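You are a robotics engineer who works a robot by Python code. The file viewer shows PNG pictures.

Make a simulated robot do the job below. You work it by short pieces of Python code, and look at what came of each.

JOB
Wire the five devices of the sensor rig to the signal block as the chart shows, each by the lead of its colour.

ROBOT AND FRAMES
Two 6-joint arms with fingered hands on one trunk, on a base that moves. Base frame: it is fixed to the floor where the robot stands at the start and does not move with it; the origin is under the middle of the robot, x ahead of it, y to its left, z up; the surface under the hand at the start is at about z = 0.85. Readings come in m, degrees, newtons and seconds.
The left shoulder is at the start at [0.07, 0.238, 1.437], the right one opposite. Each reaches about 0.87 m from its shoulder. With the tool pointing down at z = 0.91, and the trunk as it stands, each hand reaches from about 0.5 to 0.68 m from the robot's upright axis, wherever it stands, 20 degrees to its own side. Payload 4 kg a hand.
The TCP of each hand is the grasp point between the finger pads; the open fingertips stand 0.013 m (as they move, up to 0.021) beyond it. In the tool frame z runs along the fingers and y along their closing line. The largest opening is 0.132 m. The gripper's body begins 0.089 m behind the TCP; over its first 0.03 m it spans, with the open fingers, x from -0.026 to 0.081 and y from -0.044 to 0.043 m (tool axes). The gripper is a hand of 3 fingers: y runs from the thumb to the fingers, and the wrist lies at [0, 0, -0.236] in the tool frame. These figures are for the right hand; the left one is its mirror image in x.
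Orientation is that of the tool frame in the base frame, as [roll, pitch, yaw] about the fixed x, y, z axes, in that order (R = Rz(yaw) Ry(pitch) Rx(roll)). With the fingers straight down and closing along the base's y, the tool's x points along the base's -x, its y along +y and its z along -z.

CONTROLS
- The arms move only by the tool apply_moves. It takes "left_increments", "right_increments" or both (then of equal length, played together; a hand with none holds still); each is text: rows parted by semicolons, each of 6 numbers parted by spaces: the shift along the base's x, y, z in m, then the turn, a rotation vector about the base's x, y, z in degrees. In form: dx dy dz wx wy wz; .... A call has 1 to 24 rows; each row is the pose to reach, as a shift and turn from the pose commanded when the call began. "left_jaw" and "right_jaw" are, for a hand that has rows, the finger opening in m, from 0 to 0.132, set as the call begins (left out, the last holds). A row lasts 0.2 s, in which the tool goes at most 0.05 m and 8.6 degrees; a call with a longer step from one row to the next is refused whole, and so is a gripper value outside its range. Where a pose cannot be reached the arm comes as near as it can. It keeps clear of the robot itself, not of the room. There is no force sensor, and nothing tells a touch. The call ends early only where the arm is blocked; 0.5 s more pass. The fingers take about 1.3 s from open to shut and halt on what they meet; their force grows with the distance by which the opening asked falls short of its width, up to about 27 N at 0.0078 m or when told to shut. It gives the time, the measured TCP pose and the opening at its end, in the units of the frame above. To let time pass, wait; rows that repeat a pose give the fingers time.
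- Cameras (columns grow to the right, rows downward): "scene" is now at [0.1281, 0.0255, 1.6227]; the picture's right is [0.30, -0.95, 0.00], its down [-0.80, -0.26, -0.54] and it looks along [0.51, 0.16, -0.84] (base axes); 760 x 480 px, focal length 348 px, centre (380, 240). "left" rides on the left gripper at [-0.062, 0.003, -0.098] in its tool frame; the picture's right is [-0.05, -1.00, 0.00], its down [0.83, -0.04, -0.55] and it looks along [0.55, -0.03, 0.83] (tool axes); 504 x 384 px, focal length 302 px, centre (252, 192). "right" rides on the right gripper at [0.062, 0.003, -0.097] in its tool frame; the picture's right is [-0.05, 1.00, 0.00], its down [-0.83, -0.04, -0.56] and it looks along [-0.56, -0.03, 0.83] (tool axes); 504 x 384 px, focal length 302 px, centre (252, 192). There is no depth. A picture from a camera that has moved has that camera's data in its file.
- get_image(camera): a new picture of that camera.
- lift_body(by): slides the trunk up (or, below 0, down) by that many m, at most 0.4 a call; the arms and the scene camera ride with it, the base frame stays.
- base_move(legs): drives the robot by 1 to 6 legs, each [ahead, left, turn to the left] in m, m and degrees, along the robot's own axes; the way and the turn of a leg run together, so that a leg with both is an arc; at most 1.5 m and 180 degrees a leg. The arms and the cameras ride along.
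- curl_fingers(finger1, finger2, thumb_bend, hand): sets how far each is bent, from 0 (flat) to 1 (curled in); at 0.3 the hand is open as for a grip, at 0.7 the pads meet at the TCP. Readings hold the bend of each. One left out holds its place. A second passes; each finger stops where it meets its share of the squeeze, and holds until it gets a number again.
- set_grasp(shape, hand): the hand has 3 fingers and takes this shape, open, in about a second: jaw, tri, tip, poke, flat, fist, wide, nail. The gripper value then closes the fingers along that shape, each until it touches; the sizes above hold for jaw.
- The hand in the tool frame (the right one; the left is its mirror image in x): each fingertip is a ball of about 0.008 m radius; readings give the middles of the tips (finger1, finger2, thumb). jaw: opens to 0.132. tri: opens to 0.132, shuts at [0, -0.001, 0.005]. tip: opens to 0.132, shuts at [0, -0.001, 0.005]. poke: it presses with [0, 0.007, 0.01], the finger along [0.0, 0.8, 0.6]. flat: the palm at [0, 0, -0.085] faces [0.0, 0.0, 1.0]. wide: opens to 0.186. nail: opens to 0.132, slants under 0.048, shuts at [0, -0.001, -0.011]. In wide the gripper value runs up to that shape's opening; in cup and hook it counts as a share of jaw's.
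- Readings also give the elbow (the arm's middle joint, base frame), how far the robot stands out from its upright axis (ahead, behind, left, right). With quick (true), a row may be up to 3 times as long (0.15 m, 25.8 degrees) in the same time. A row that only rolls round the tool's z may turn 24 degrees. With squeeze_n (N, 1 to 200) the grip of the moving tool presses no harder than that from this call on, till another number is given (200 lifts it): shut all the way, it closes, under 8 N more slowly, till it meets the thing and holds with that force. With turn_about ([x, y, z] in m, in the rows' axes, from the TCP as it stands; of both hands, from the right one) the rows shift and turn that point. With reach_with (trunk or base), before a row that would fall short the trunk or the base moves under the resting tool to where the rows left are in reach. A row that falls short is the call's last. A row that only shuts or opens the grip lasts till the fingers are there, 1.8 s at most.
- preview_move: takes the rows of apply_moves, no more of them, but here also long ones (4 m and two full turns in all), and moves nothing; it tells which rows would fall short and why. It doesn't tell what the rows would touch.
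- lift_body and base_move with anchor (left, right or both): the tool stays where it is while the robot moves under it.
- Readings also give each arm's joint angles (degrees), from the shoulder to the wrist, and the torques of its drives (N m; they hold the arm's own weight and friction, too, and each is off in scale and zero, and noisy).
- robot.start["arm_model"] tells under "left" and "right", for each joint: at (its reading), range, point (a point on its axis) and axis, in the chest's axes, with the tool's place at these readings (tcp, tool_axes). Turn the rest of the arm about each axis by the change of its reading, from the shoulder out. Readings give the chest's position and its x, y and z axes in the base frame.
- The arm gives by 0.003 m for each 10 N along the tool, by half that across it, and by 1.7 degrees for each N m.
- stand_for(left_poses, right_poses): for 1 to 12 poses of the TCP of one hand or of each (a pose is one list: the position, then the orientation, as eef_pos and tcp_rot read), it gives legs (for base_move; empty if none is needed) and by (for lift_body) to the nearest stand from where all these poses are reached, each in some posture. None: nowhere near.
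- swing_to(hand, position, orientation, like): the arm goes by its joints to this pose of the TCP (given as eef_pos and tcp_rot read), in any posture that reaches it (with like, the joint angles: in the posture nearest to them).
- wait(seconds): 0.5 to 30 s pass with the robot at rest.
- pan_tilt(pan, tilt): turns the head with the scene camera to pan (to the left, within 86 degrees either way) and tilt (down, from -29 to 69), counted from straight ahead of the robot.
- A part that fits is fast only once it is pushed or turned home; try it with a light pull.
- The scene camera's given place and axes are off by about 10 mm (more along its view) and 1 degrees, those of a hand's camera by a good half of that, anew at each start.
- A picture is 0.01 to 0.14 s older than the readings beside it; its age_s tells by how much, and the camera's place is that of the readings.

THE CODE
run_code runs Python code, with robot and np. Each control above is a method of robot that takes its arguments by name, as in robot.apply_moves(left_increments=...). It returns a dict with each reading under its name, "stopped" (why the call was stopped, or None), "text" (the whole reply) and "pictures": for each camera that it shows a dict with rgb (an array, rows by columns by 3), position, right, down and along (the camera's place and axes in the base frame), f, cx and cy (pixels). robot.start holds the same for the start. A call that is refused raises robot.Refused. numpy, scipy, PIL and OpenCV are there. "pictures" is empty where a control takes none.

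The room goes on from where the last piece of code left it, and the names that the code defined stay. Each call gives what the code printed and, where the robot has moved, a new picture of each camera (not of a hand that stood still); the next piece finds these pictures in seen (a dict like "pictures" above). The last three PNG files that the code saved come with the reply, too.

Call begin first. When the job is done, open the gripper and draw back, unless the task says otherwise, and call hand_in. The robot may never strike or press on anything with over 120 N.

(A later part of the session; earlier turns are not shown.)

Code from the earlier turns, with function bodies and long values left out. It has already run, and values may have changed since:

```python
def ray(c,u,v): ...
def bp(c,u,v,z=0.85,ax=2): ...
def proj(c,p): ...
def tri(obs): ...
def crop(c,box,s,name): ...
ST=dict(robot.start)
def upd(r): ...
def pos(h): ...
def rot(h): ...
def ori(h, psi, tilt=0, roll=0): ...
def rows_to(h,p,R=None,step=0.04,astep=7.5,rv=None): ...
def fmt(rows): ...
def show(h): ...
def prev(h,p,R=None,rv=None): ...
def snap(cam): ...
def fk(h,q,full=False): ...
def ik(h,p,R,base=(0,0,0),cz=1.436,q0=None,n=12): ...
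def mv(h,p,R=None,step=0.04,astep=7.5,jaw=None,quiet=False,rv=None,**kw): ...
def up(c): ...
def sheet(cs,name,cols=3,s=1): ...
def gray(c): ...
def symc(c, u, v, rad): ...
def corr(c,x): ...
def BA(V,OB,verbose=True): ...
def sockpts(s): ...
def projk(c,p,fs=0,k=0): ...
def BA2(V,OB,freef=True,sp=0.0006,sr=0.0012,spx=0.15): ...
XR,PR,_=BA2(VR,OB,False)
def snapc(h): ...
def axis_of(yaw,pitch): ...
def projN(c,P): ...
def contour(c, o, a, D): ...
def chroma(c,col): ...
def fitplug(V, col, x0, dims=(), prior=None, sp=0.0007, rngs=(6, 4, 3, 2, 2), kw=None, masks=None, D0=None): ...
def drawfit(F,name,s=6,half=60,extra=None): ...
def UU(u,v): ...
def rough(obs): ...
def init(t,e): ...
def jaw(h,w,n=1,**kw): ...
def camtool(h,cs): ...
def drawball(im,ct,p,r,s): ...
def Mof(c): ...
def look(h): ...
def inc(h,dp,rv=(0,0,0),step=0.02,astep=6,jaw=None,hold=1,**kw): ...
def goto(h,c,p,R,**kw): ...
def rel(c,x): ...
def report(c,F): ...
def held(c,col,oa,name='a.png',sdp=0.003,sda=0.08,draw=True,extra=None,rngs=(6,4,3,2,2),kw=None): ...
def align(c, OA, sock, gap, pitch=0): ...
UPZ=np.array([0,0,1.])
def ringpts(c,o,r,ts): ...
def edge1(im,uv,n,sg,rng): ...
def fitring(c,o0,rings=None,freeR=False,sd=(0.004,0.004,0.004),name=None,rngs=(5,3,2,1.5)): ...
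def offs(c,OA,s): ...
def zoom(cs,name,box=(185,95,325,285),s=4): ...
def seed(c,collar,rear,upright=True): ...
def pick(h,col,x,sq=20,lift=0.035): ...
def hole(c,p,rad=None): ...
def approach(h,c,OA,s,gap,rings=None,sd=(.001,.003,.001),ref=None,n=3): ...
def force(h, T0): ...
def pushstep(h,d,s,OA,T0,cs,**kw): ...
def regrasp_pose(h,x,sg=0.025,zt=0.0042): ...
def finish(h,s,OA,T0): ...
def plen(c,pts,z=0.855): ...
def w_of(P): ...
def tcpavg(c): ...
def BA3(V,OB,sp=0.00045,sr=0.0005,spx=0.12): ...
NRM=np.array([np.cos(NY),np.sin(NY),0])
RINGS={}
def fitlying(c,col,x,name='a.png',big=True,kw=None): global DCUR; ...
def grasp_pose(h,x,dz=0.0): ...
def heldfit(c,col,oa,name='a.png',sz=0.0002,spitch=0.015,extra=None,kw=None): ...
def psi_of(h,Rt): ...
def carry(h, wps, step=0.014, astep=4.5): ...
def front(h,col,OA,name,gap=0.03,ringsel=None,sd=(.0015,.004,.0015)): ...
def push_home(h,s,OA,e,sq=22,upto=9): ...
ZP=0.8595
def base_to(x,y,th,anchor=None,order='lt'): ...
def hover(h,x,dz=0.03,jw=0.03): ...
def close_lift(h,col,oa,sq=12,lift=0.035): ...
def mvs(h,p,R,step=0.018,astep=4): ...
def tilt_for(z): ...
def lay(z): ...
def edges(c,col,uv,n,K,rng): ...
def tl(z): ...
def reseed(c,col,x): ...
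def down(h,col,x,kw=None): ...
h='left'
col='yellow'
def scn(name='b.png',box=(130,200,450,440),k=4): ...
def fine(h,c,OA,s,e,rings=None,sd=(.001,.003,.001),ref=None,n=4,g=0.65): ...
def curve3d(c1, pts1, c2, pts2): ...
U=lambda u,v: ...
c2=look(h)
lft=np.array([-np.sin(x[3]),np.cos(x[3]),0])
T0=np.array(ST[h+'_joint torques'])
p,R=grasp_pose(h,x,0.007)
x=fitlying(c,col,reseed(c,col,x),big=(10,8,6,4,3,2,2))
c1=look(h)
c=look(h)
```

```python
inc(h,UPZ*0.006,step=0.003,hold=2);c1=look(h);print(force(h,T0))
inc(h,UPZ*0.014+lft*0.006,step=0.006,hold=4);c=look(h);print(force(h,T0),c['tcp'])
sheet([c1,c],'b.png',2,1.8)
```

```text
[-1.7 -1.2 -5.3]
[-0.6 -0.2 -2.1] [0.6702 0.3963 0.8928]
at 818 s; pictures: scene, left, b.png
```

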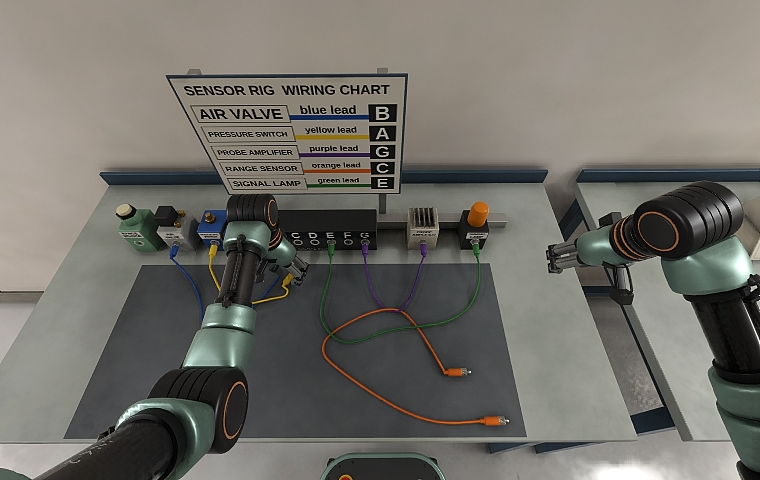

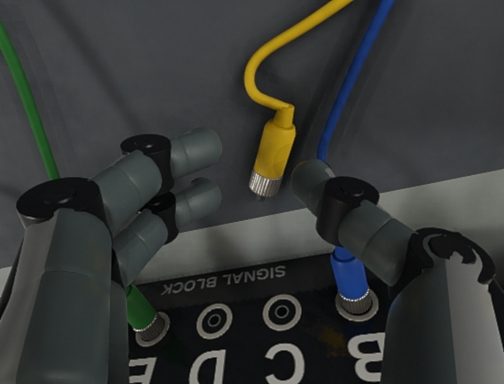

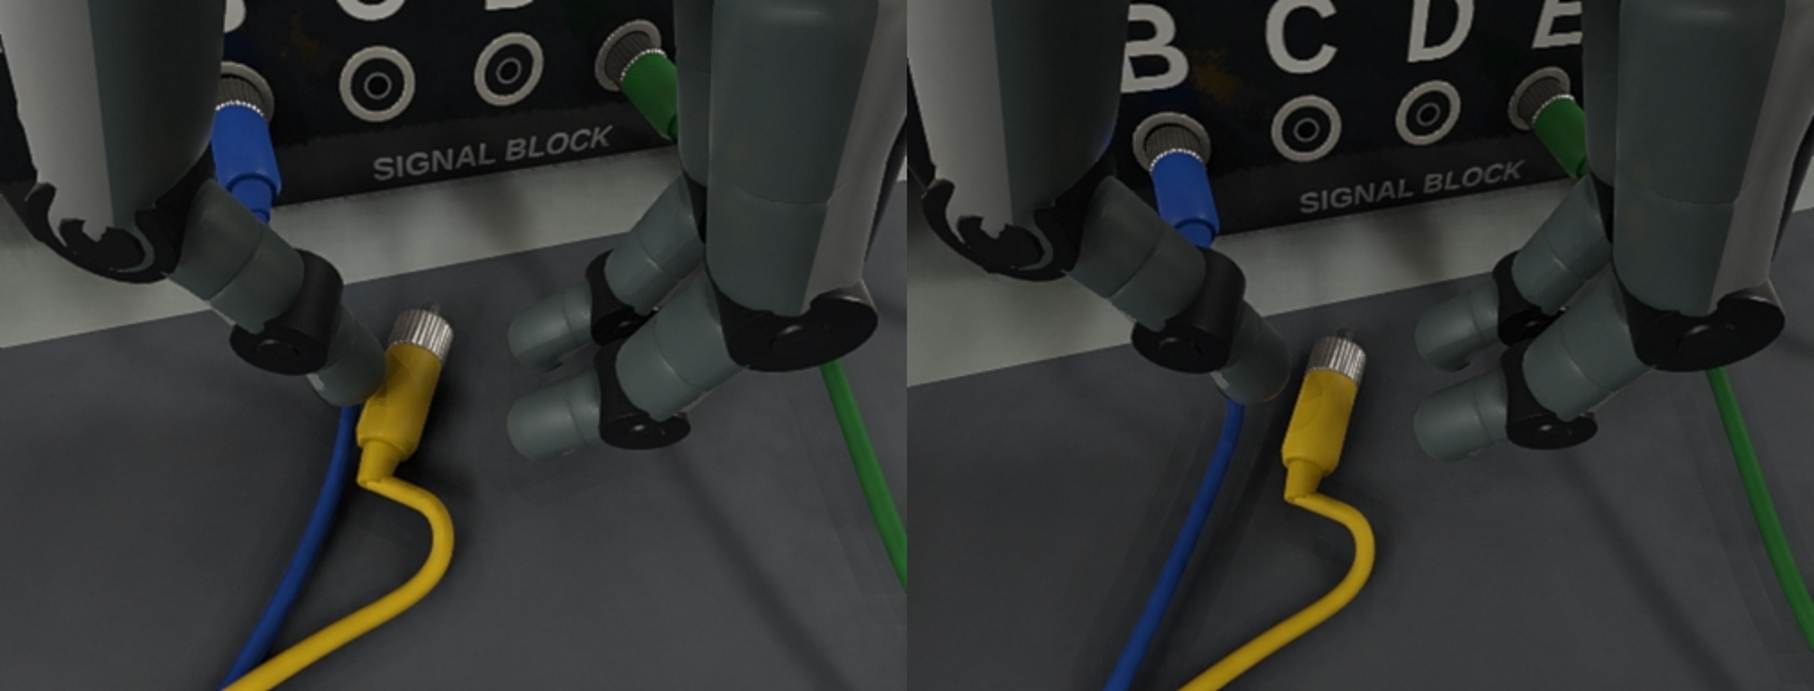

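```python
mv(h,[0.645,0.395,0.905],ori(h,5,0),step=0.01);upd(robot.wait(seconds=3))
c=look(h);sheet([c],'b.png',1,2.5);print(force(h,T0))
u,v=proj(c,PR['B'])[:2];print(u,v,PR.keys())
```

```text
left t 818.7 pos [0.6449 0.3934 0.9028] rot [179.7, 0.1, 5.0] open 0.0292 q [19.6, -2.7, 0.0, 79.5, -2.3, -99.2, -87.4]
[-0.8 -0.2 -2.9]
287.98106103283175 327.64079205894245 dict_keys(['A', 'B', 'C', 'D', 'E', 'F', 'G', 'amp', 'lamp', 'press', 'range', 'valve'])
at 822 s; pictures: scene, left, b.png
```

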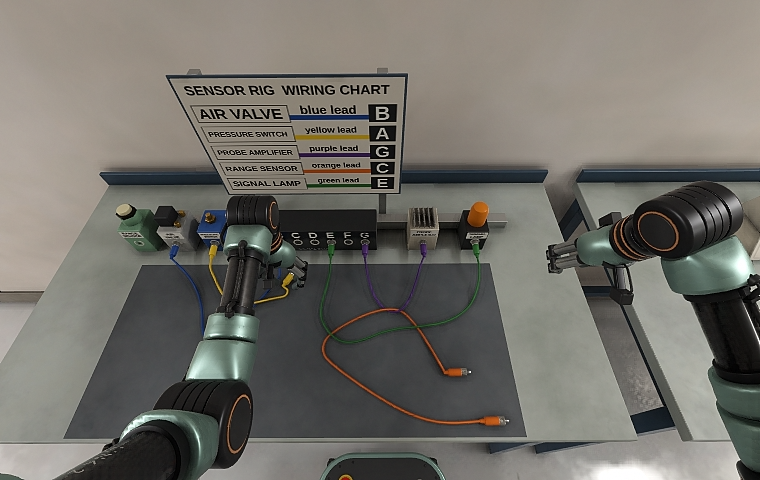

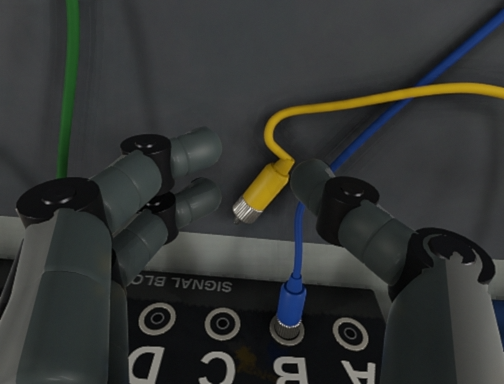

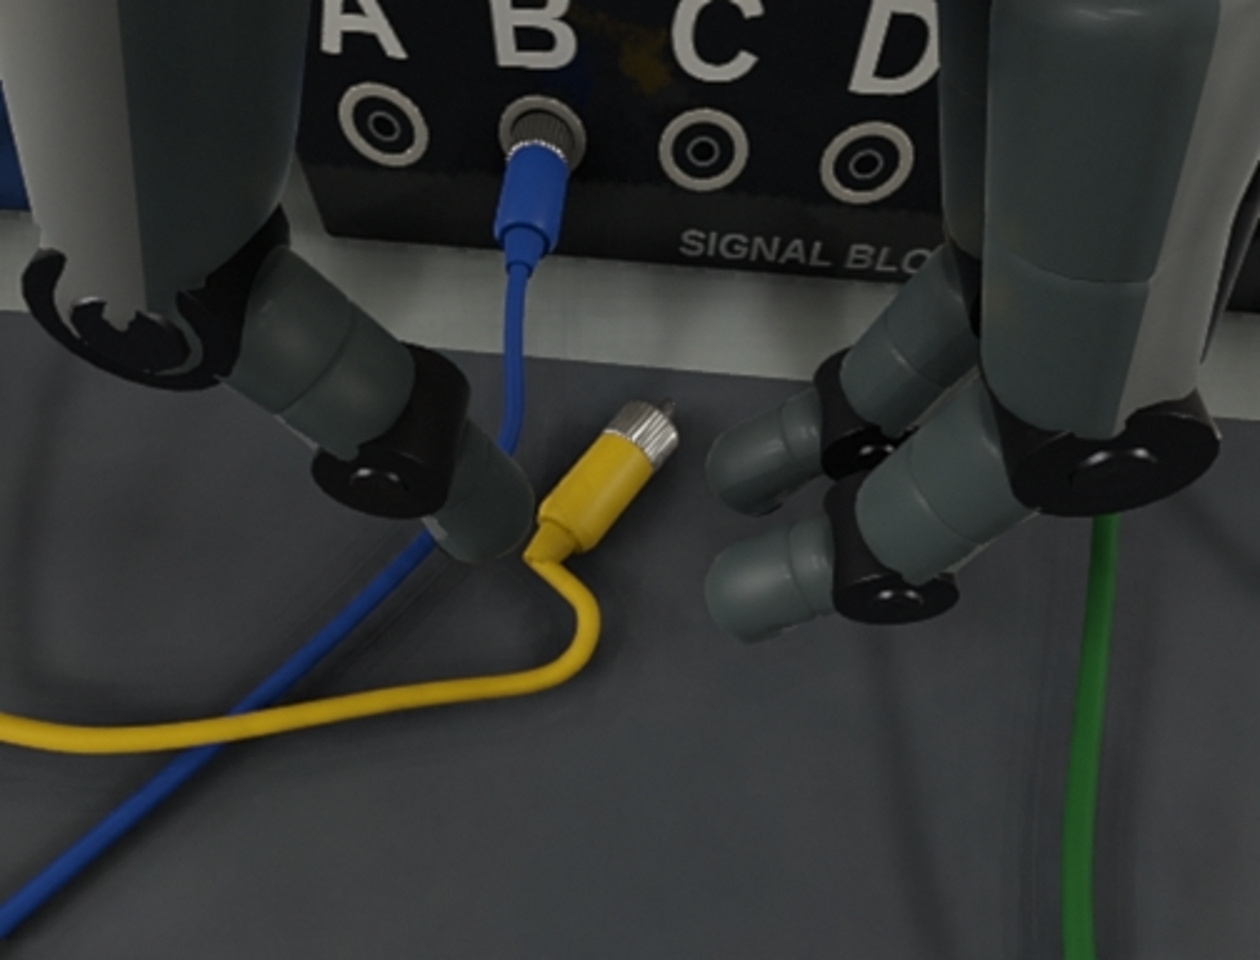

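```python
bul=bp(c,*U(590,622),0.857);print(bul,bp(c,*U(535,555),0.859),bp(c,*U(530,684),0.856))
base_to(0.13,0.105,3,anchor='left')
c=look(h);print(np.array(UU(*proj(c,bul)[:2]))*2.5)
psi=8;lft=np.array([-np.sin(np.radians(psi)),np.cos(np.radians(psi)),0])
tgt=bul-lft*0.003
inc(h,np.r_[tgt[:2],0.880]-c['tcp'],(ori(h,psi,0)*c['Rt'].inv()).as_rotvec(degrees=True),step=0.008,jaw=0.018,hold=2)
c=look(h);sheet([c],'b.png',1,2.5);print(c['tcp'])
```

```text
[0.644  0.3981 0.857 ] [0.6567 0.4125 0.859 ] [0.6294 0.4079 0.856 ]
base [0.1324, 0.0986, 3.1] None []
[596.7409 621.6236]
[0.6436 0.3947 0.8793]
at 825 s; pictures: scene, right, left, b.png
```

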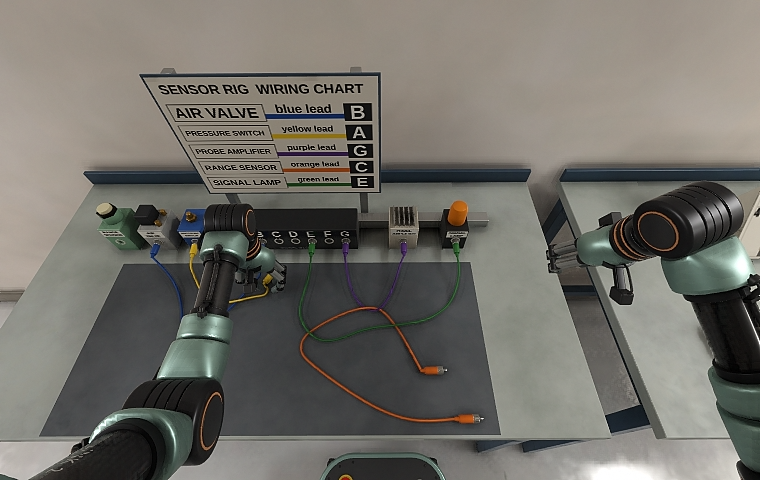

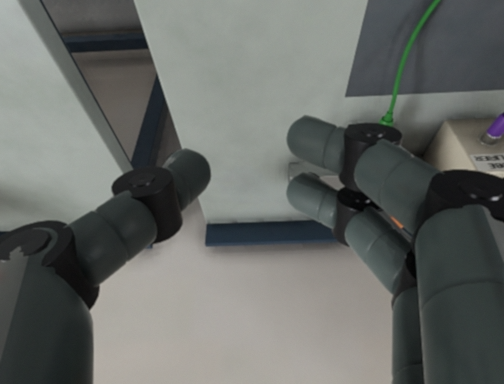

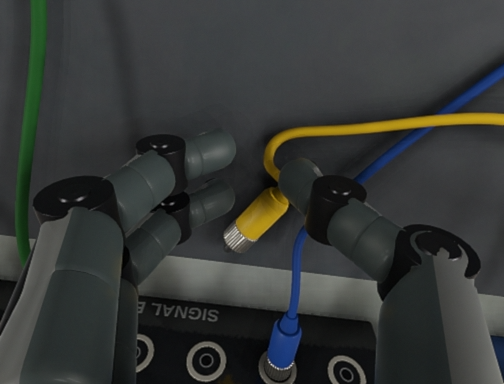

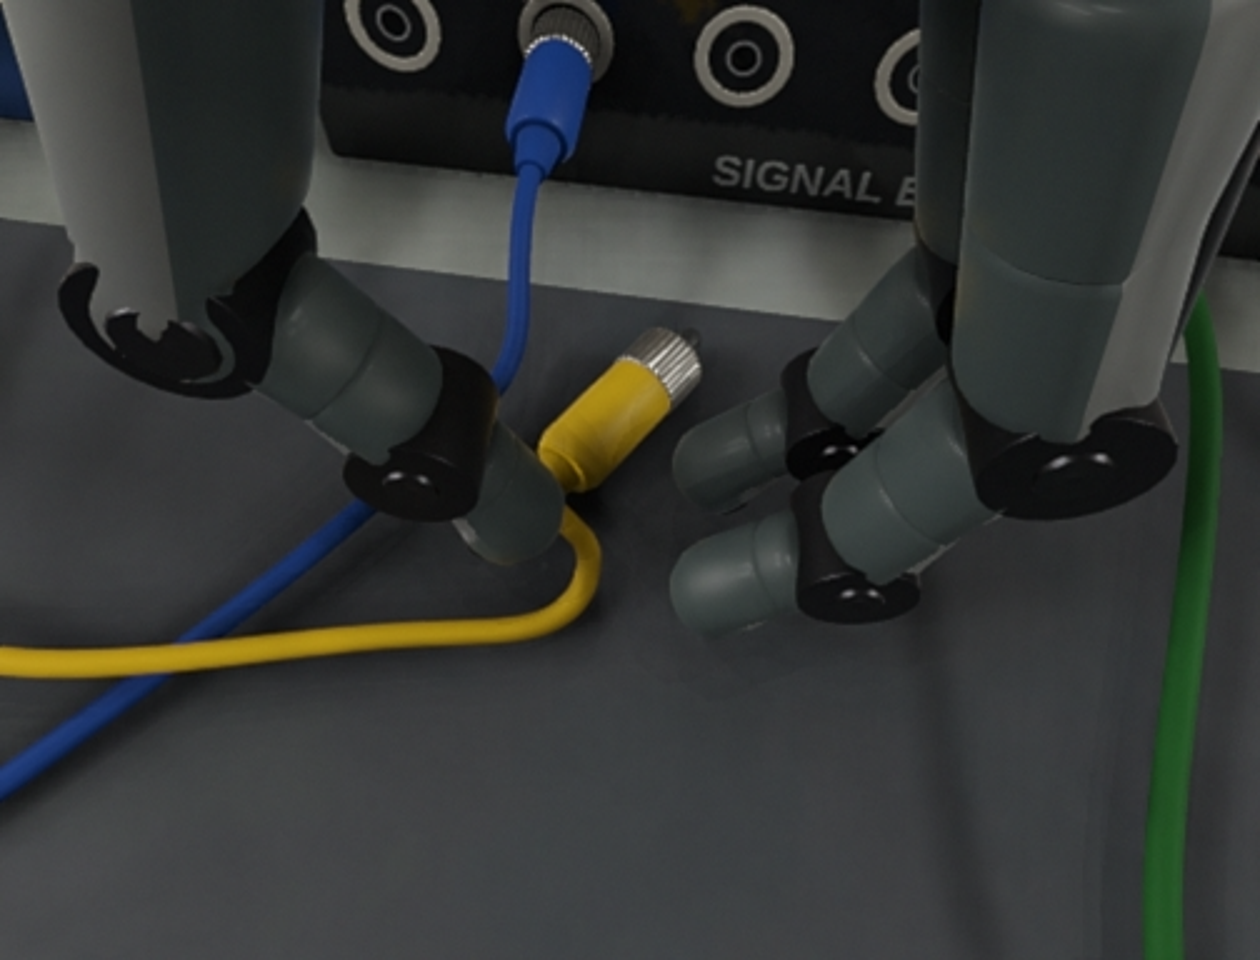

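```python
T0=np.array(ST[h+'_joint torques'])
inc(h,[0.0015,0,0.8657-c['tcp'][2]],step=0.004);cs=[look(h)];print(force(h,T0),cs[-1]['tcp'])
jaw(h,0.0,n=3,squeeze_n=4);cs.append(look(h));print(force(h,T0))
for tgt,dy in [((0.62,0.385),-25),((0.597,0.385),-30)]:
    inc(h,np.r_[np.array(tgt)-pos(h)[:2],0.0012 if len(cs)==2 else 0],[0,0,dy],step=0.006,astep=4);cs.append(look(h));F=force(h,T0);print(pos(h),F)
    if np.linalg.norm(F[:2])>2.5: break
c=cs[-1];sheet(cs,'a.png',2,1.5)
```

```text
[-0.3 -0.1  0.8] [0.6462 0.3947 0.8658]
open 0.0002 [0.71, 0.71, 0.7] [[-0.0125, 0.0028, 0.0066], [0.013, 0.0038, 0.0059], [-0.0001, -0.0093, 0.0056]] None
[ 0.1 -0.2 -0.9]
[0.6191 0.3834 0.8673] [-0.3 -0.1 -1.3]
[0.5974 0.3859 0.8666] [-0.5 -0.2 -0.5]
at 832 s; pictures: scene, left, a.png
```

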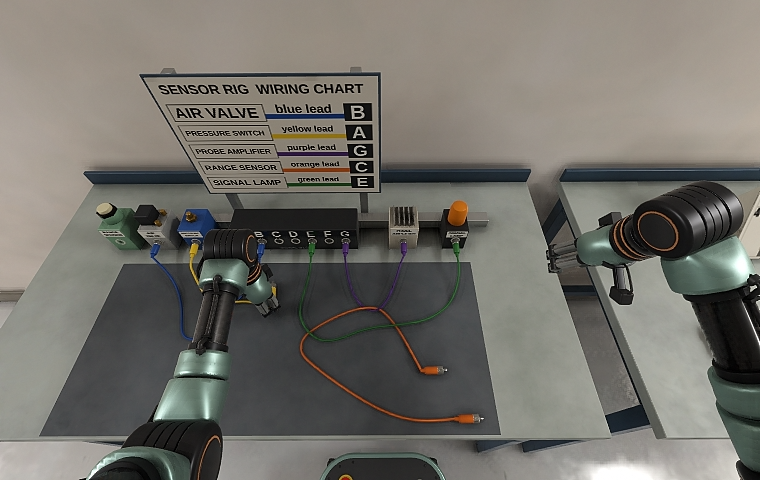

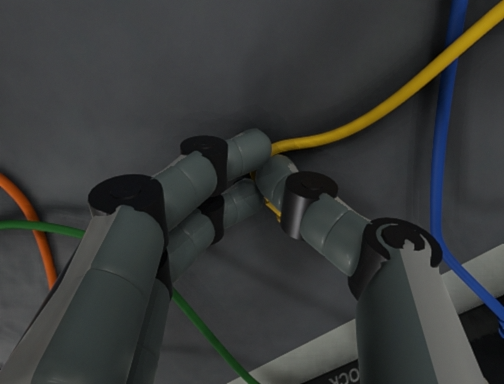

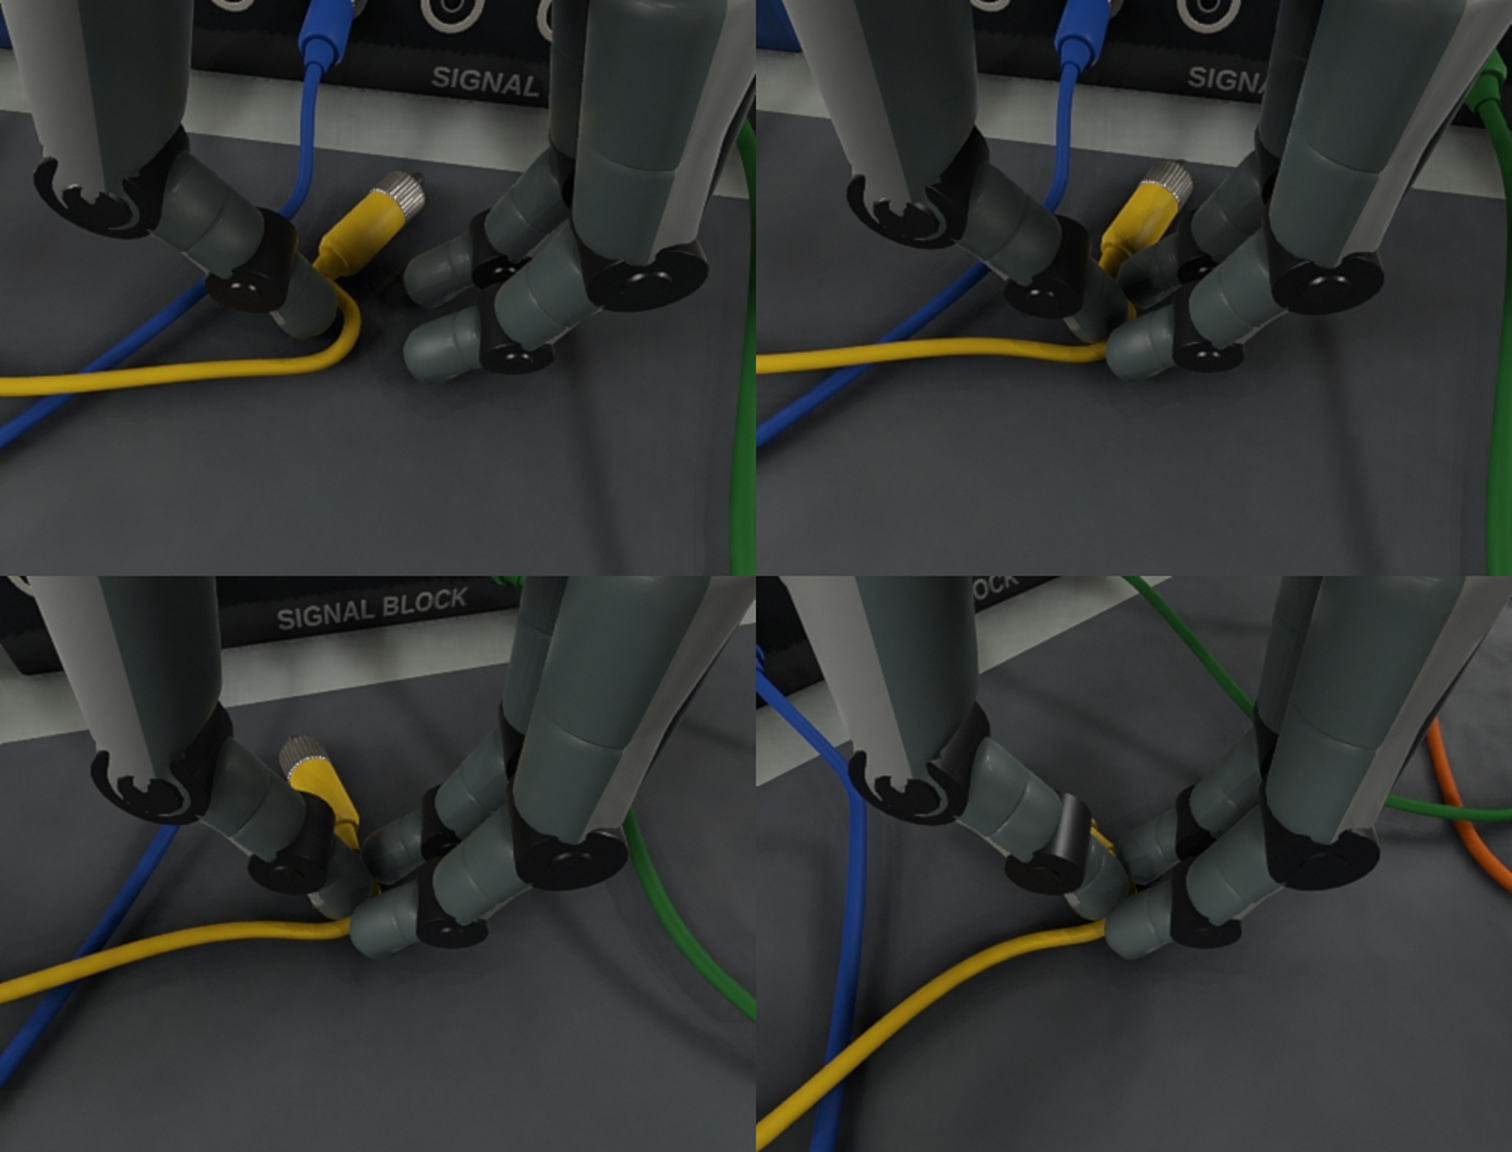

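```python
import time
for tgt in [(0.59,0.374),(0.583,0.366)]:
    inc(h,np.r_[np.array(tgt)-pos(h)[:2],0],[0,0,-3],step=0.005);F=force(h,T0);print(pos(h),F)
    if np.linalg.norm(F[:2])>1.8: break
upd(robot.wait(seconds=2));P0=pos(h).copy()
inc(h,[0.004,0.006,0],step=0.004,hold=0)
inc(h,[0,0,0.022],step=0.008,jaw=0.014,hold=0)
th=np.radians(14);x=np.r_[P0[0]+0.068*np.cos(th)+0.008,P0[1]+0.068*np.sin(th)+0.008,ZP,th,np.radians(1.5)]
p,R=grasp_pose(h,x,0.024)
inc(h,p-pos(h),(R*rot(h).inv()).as_rotvec(degrees=True),step=0.03,astep=8.5,jaw=0.028,hold=0)
c=look(h);t0=time.time();x=fitlying(c,col,reseed(c,col,x));print(time.time()-t0,ST['time'])
sheet([c],'b.png',1,2.5)
upd(robot.wait(seconds=1));c=look(h);x=fitlying(c,col,reseed(c,col,x));print(ST['time'])
```

```text
[0.59   0.3742 0.8677] [-0.5 -0.5 -1.6]
[0.5828 0.3651 0.8672] [-0.1 -0.3 -2.1]
in tool mm [15.98 -4.76 29.67] axis [0.892 0.451 0.014] | world [0.6483 0.3925 0.8595] [-12.6    1.47] sd [0.21 0.17 0.2 ] [0.33 0.28] cost 1.11
   radii 8.94 1.69
2.3803114891052246 840.9
in tool mm [17.56 14.84 30.49] axis [0.473 0.881 0.004] | world [0.6544 0.3734 0.8596] [-47.65   1.73] sd [0.15 0.1  0.19] [0.28 0.28] cost 0.33
   radii 7.42 5.99
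841.9
at 842 s; pictures: scene, left, b.png, a.png
```

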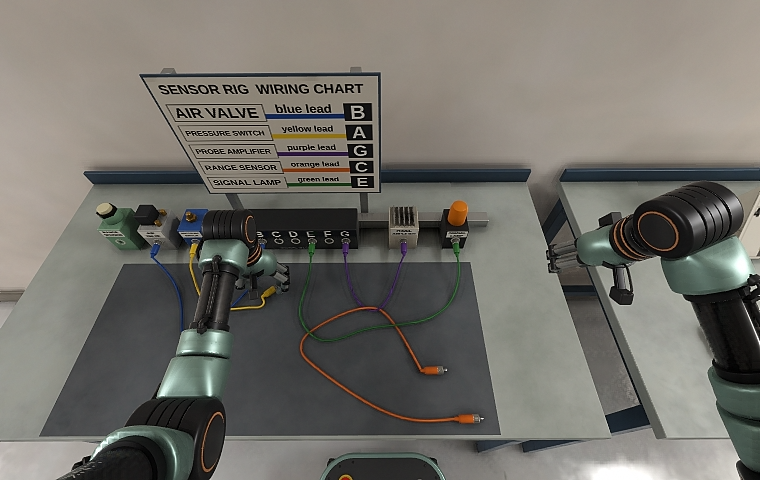

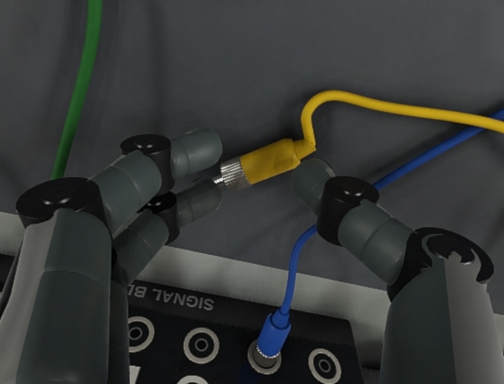

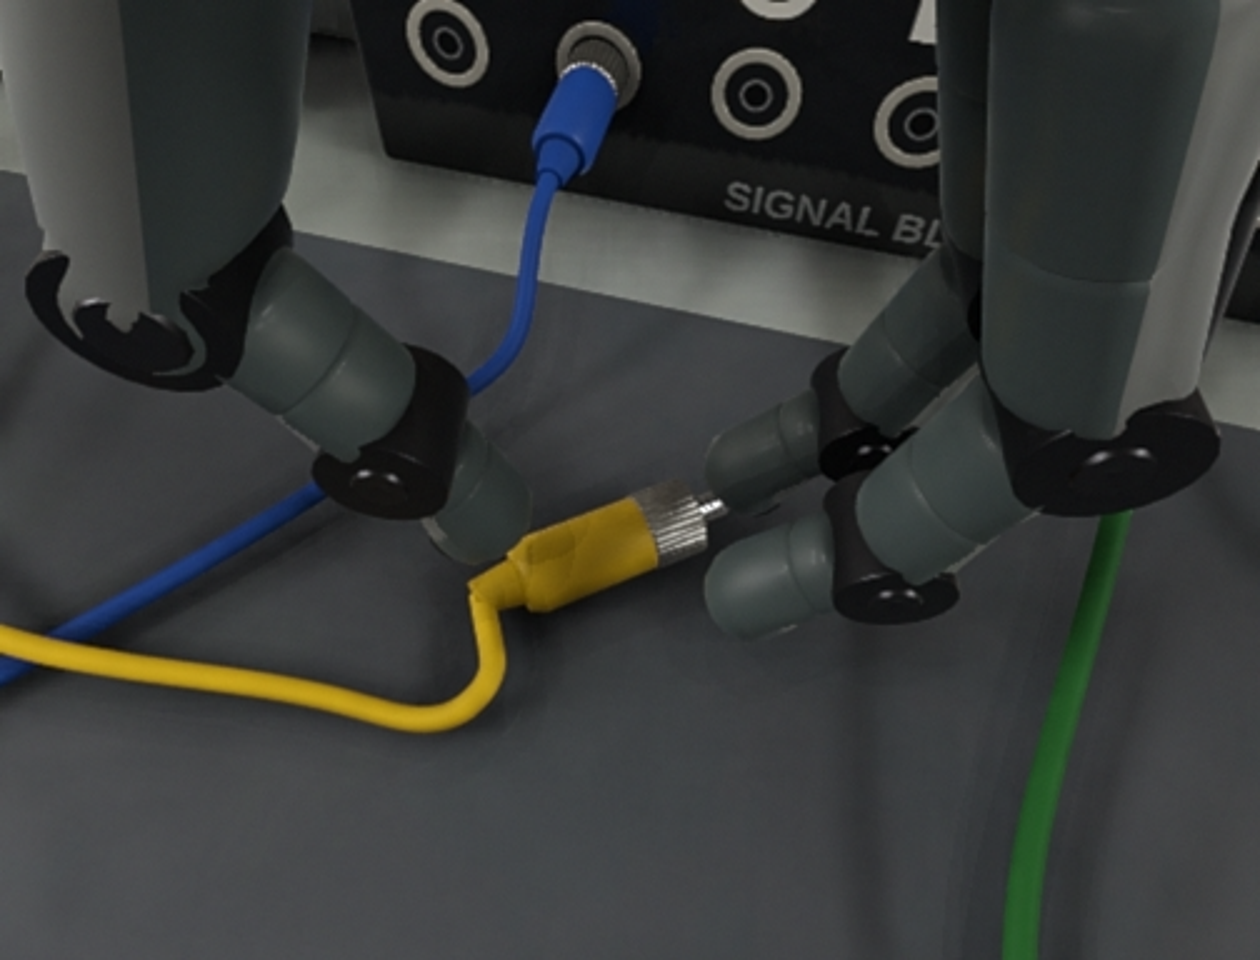

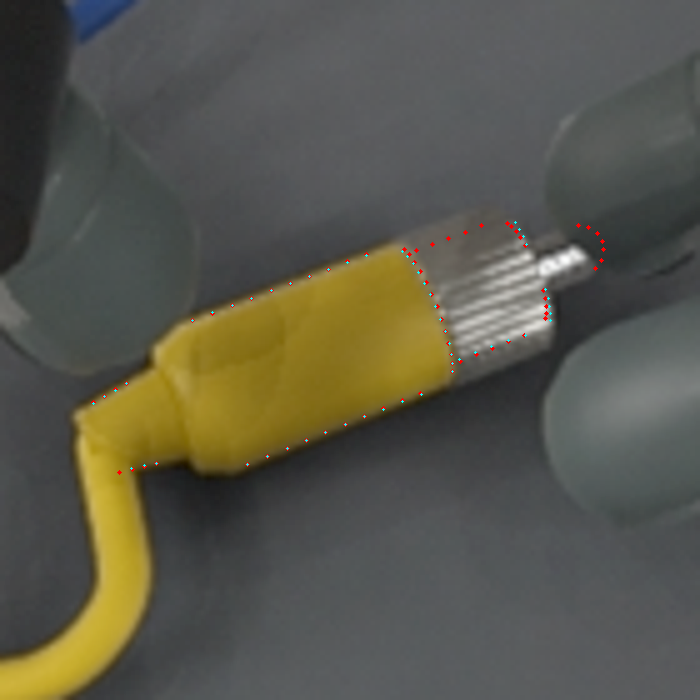

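```python
c=hover(h,x,dz=0.022,jw=0.026)
x=fitlying(c,col,x);c1=c
c,x,oa=down(h,col,x)
sheet([c1,c],'b.png',2,1.8)
```

```text
left t 844.0 pos [0.6373 0.3927 0.8851] rot [179.1, -2.4, -47.9] open 0.0263 q [18.0, 5.2, 0.0, 78.3, 7.5, -95.6, -141.6]
in tool mm [22.86 -0.61 27.79] axis [ 1.    -0.014  0.018] | world [0.6534 0.3745 0.8594] [-47.11   1.38] sd [0.11 0.12 0.19] [0.14 0.25] cost 0.23
   radii 7.42 7.72
in tool mm [24.68 -1.09 22.17] axis [1.    0.001 0.02 ] | world [0.6541 0.3748 0.8594] [-47.15   1.39] sd [0.12 0.12 0.19] [0.13 0.25] cost 0.24
   radii 7.46 7.79
in tool mm [24.52 -0.49  7.93] axis [1.    0.001 0.019] | world [0.6543 0.3742 0.8594] [-47.15   1.36] sd [0.13 0.13 0.19] [0.12 0.24] cost 0.26
   radii 7.52 7.89
   d [-0.3  0.3 -1.8] yaw -0.1 F [ 0.5 -0.  -0.6] z 0.8663
in tool mm [24.11 -0.37  6.58] axis [1.    0.002 0.021] | world [0.6534 0.3749 0.8594] [-47.22   1.36] sd [0.13 0.13 0.19] [0.12 0.24] cost 0.33
   radii 7.5 7.75
   d [-0.6  0.6 -0.4] yaw -0.2 F [ 0.4 -0.2 -6.3] z 0.8649
at 846 s; pictures: scene, left, a.png, b.png
```

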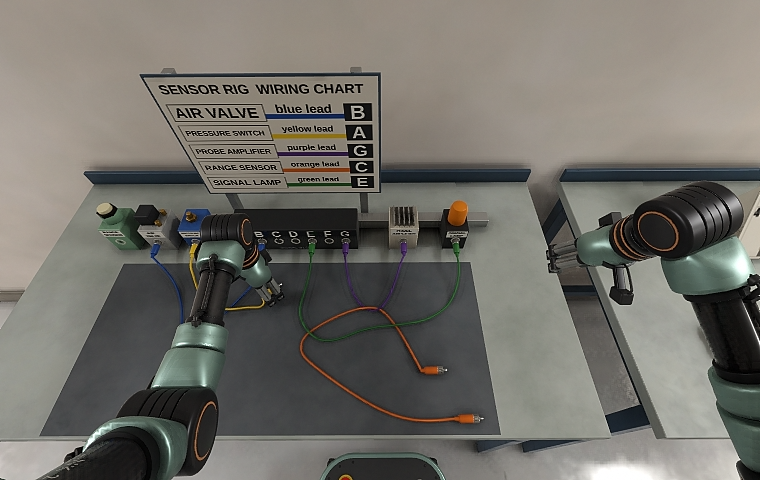

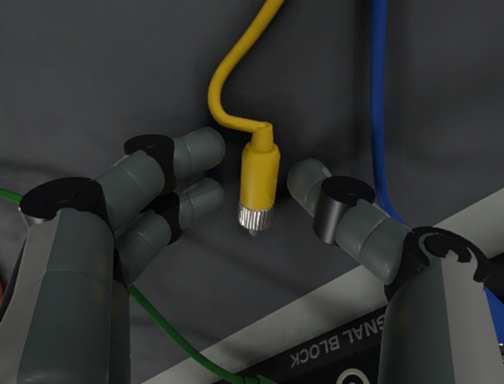

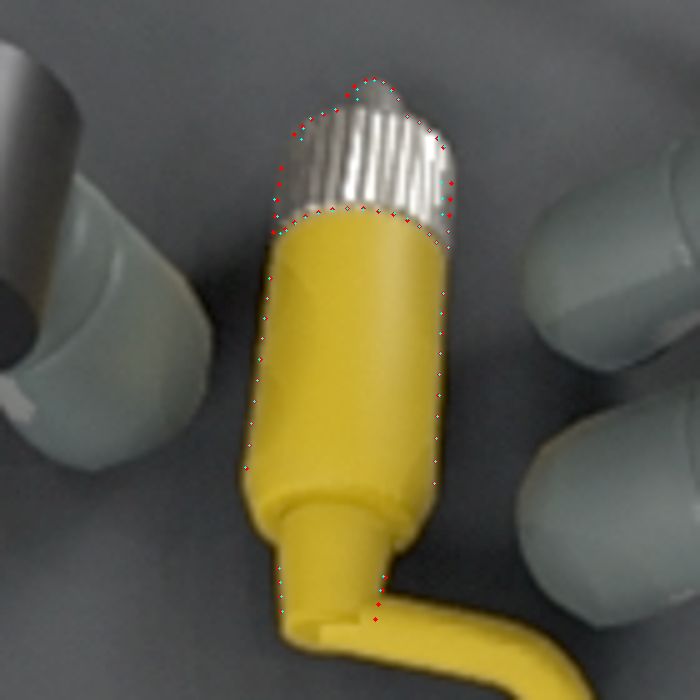

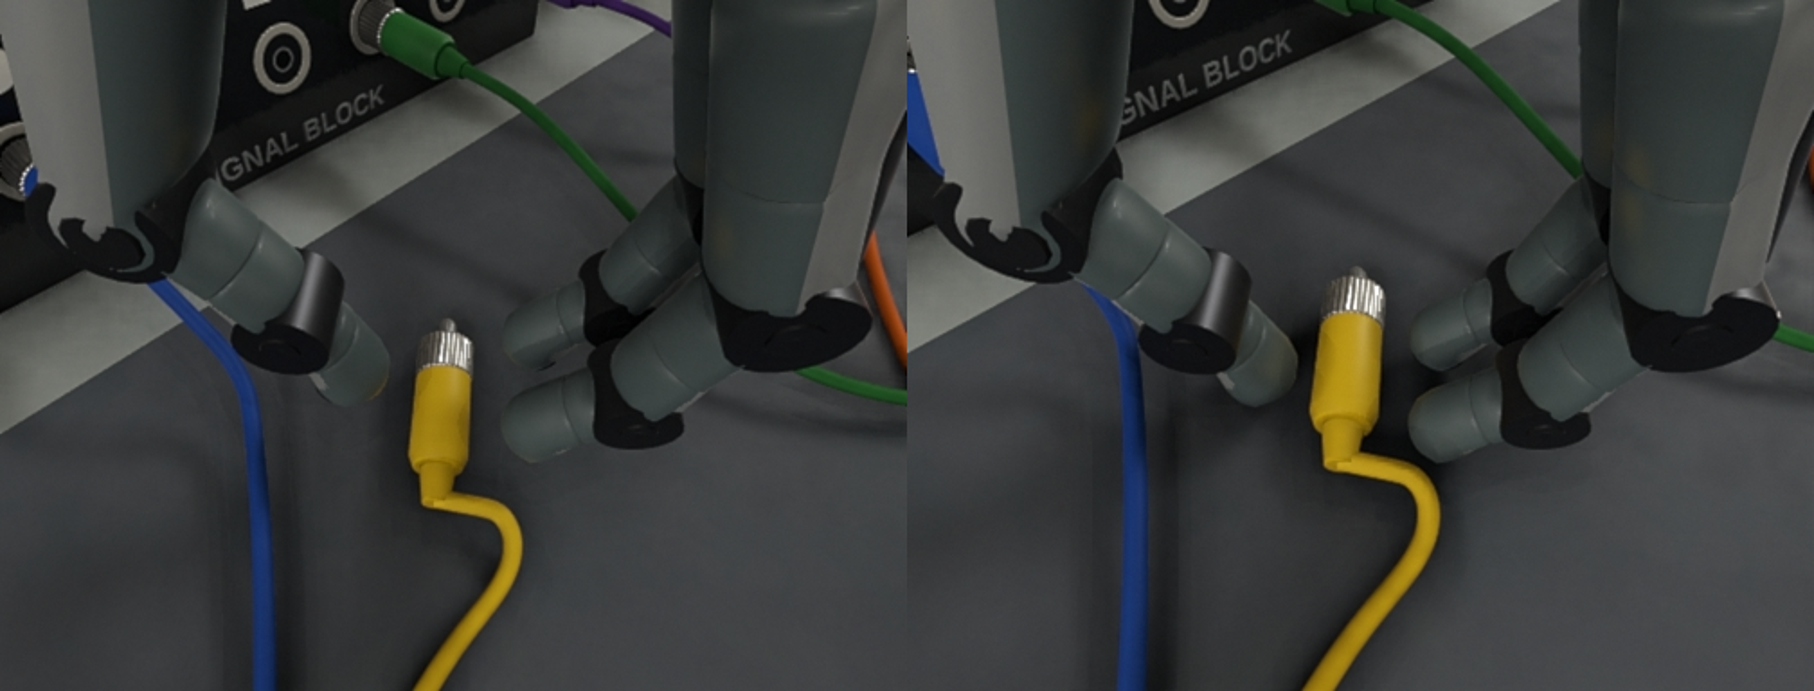

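```python
c,OA=close_lift(h,col,oa)
```

```text
open 0.0127 [0.67, 0.68, 0.66] [[-0.012, 0.0132, 0.0051], [0.0115, 0.0124, 0.0034], [-0.0003, -0.0143, 0.003]] None
settled 0.0126 [[-0.012, 0.0132, 0.0051], [0.0115, 0.0124, 0.0034], [-0.0003, -0.0143, 0.003]]
in tool mm [24.78 -0.94  6.62] axis [ 0.998 -0.057  0.017] | world [0.6533 0.3744 0.8589] [-43.84   1.41] sd [0.15 0.14 0.18] [0.12 0.38] cost 0.39
in tool mm [24.65 -0.86  6.74] axis [ 0.998 -0.059  0.018] | world [0.6536 0.3744 0.8934] [-43.7    1.47] sd [0.15 0.15 0.19] [0.14 0.35] cost 0.52
opening 0.0123 [[-0.012, 0.0132, 0.0051], [0.0126, 0.0132, 0.0047], [0.0006, -0.0142, 0.0035]]
at 850 s; pictures: scene, left, b.png, c.png
```

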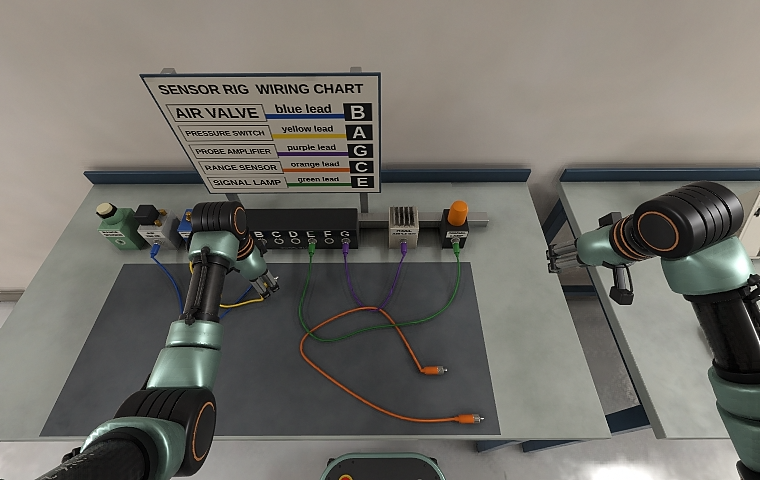

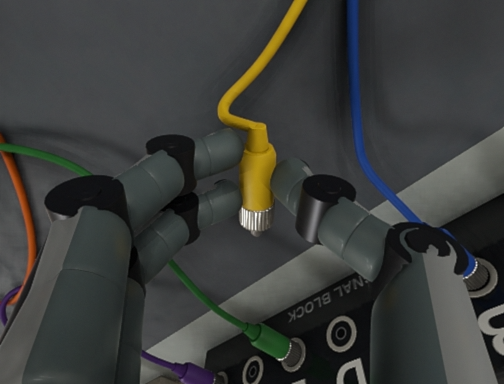

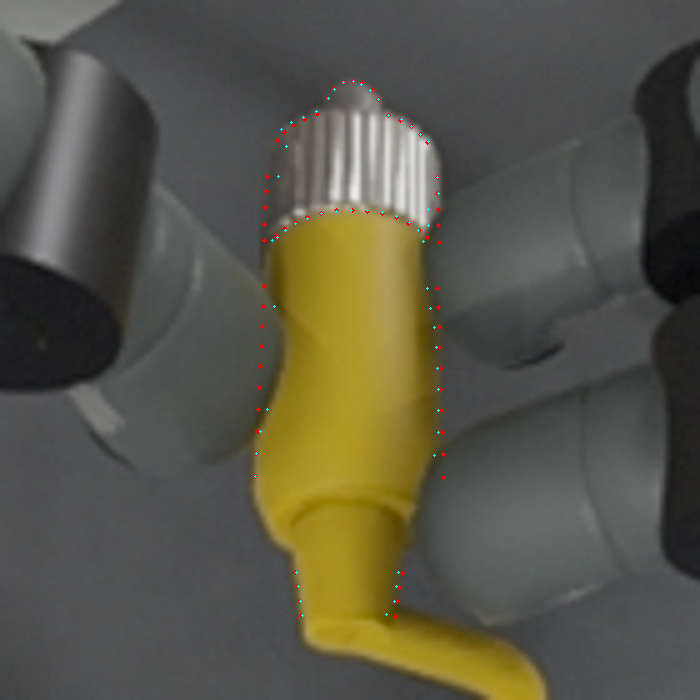

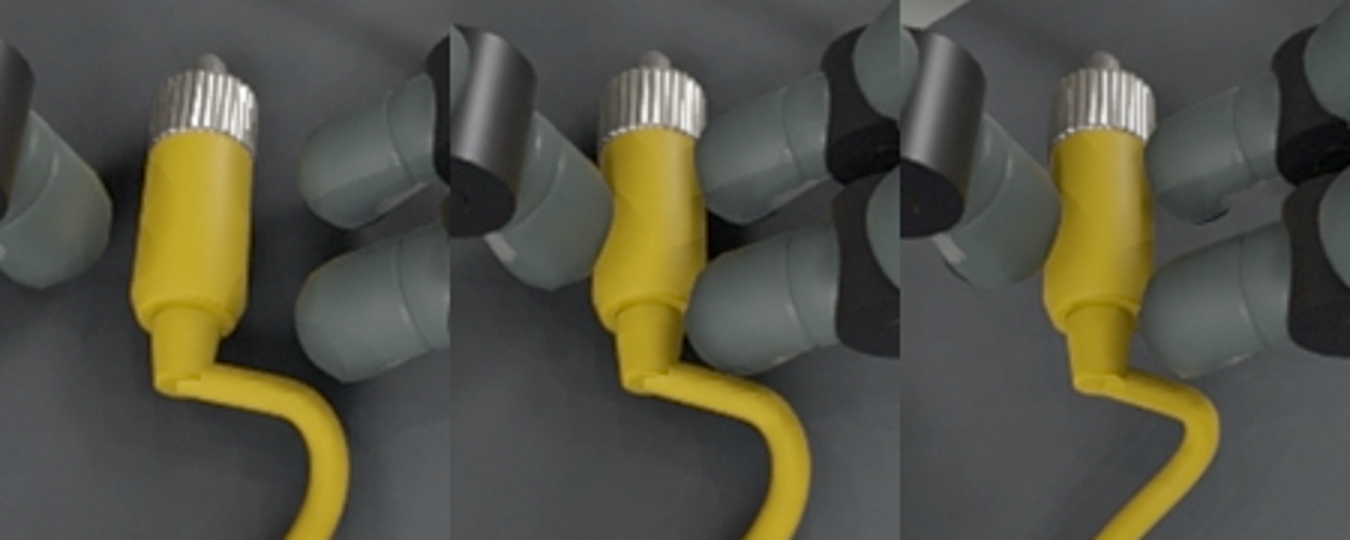

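```python
def tool_pt(c,u,v,xt):
    o=c['Rt'].inv().apply(np.array(c['position'])-c['tcp']);q=c['Rt'].inv().apply(bp(c,u,v,0.85)-c['tcp']);t=(xt-o[0])/(q[0]-o[0]);return np.round((o+t*(q-o))*1e3,1)
print('distal knuckle',tool_pt(c,176,143,-0.022),'prox',tool_pt(c,76,192,-0.024),'thumb',tool_pt(c,333,185,-0.011),tool_pt(c,428,238,-0.013))
carry(h,[(0.635,0.42,0.918,22),(0.655,0.455,0.918,24)],step=0.008,astep=3.5)
base_to(0.15,0.19,3,anchor='left')
inc(h,[0.01,0.012,-0.005],-14*NRM,step=0.008,astep=3.5)
c=look(h);OA=heldfit(c,col,OA,'a.png');show(h)
p,R=align(c,OA,PR['A'],0.028);print(p,(R*c['Rt'].inv()).as_rotvec(degrees=True))
```

```text
distal knuckle [-22.   27.5 -14.5] prox [-24.   42.2 -46.6] thumb [-11.  -24.2 -16.4] [-13.  -42.9 -42.8]
[0.637 0.42  0.918] -25 0.0123 [17.9, 9.5, 0.0, 83.5, 11.3, -99.6, -119.0]
[0.653 0.455 0.917] -1 0.0117 [21.0, 13.0, 0.0, 78.2, 13.5, -96.6, -96.8]
base [0.1502, 0.1959, 3.0] None []
in tool mm [24.44 -1.26  6.82] axis [ 0.998 -0.064  0.028] | world [0.6884 0.4663 0.9056] [2.78 1.2 ] sd [0.24 0.1  0.19] [0.2  0.54] cost 0.37
left t 857.3 pos [0.6636 0.4669 0.9118] rot [165.2, -3.6, -0.4] open 0.0124 q [18.6, 10.1, 0.0, 79.9, 25.0, -95.9, -93.8]
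[0.7049 0.4718 0.8967] [-0.0573  1.1967 -0.0825]
at 857 s; pictures: scene, right, left, a.png
```

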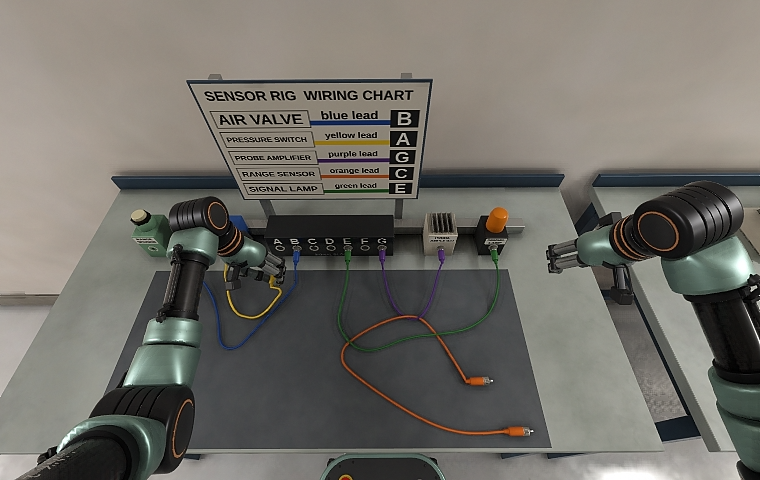

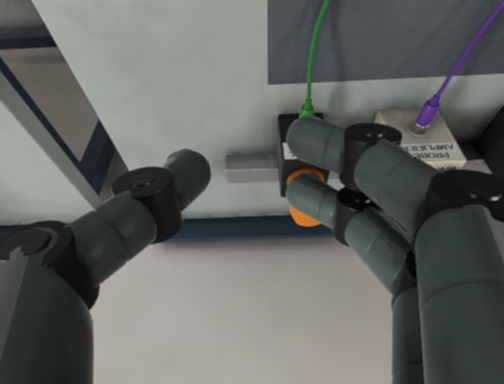

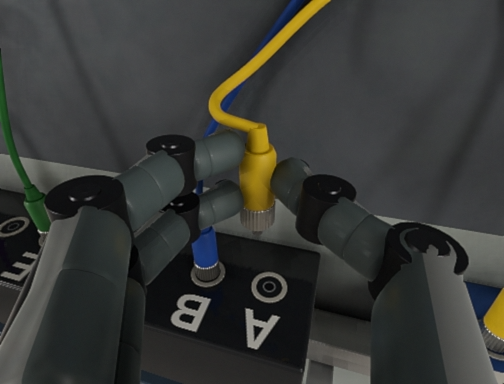

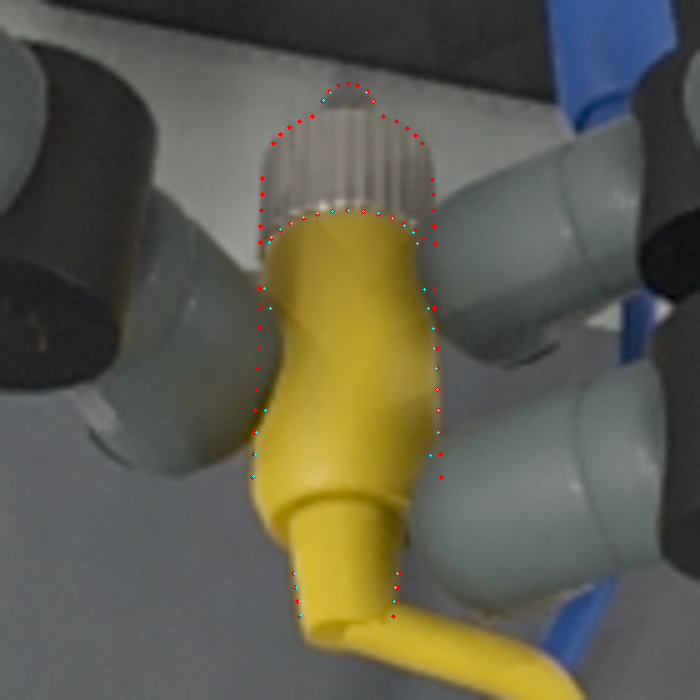

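```python
c,OA,s=front(h,col,OA,'A',gap=0.028);c1=c
c,s,e=approach(h,c,OA,s,0.0145,RINGS[h][:2],(.001,.003,.001),n=1)
c,s,e=fine(h,c,OA,s,e)
sheet([c1,c],'c.png',2,1.8)
```

```text
in tool mm [24.68 -1.36  6.84] axis [ 0.998 -0.066  0.018] | world [0.7292 0.4694 0.8922] [2.88 0.5 ] sd [0.21 0.08 0.19] [0.17 0.39] cost 0.42
socket [0.7582 0.4718 0.8916] [ 0.6487 -0.6519  0.7347] [0.205  0.0407 0.1712] 0.14
gap collar 29.12  hole is left 0.98 up -0.69 of pin; yaw err 0.2 pitch 0.5
[0.7583 0.4718 0.891 ] 0.28 gap collar 14.52  hole is left -0.58 up -0.75 of pin; yaw err 0.2 pitch -0.2
[0.7584 0.4724 0.8917] 0.32 gap collar 14.62  hole is left -0.55 up 0.40 of pin; yaw err 0.2 pitch -0.1
[0.7582 0.4725 0.8918] 0.33 gap collar 14.54  hole is left -0.27 up 0.44 of pin; yaw err 0.2 pitch -0.1
at 861 s; pictures: scene, left, a.png, b.png, c.png
```

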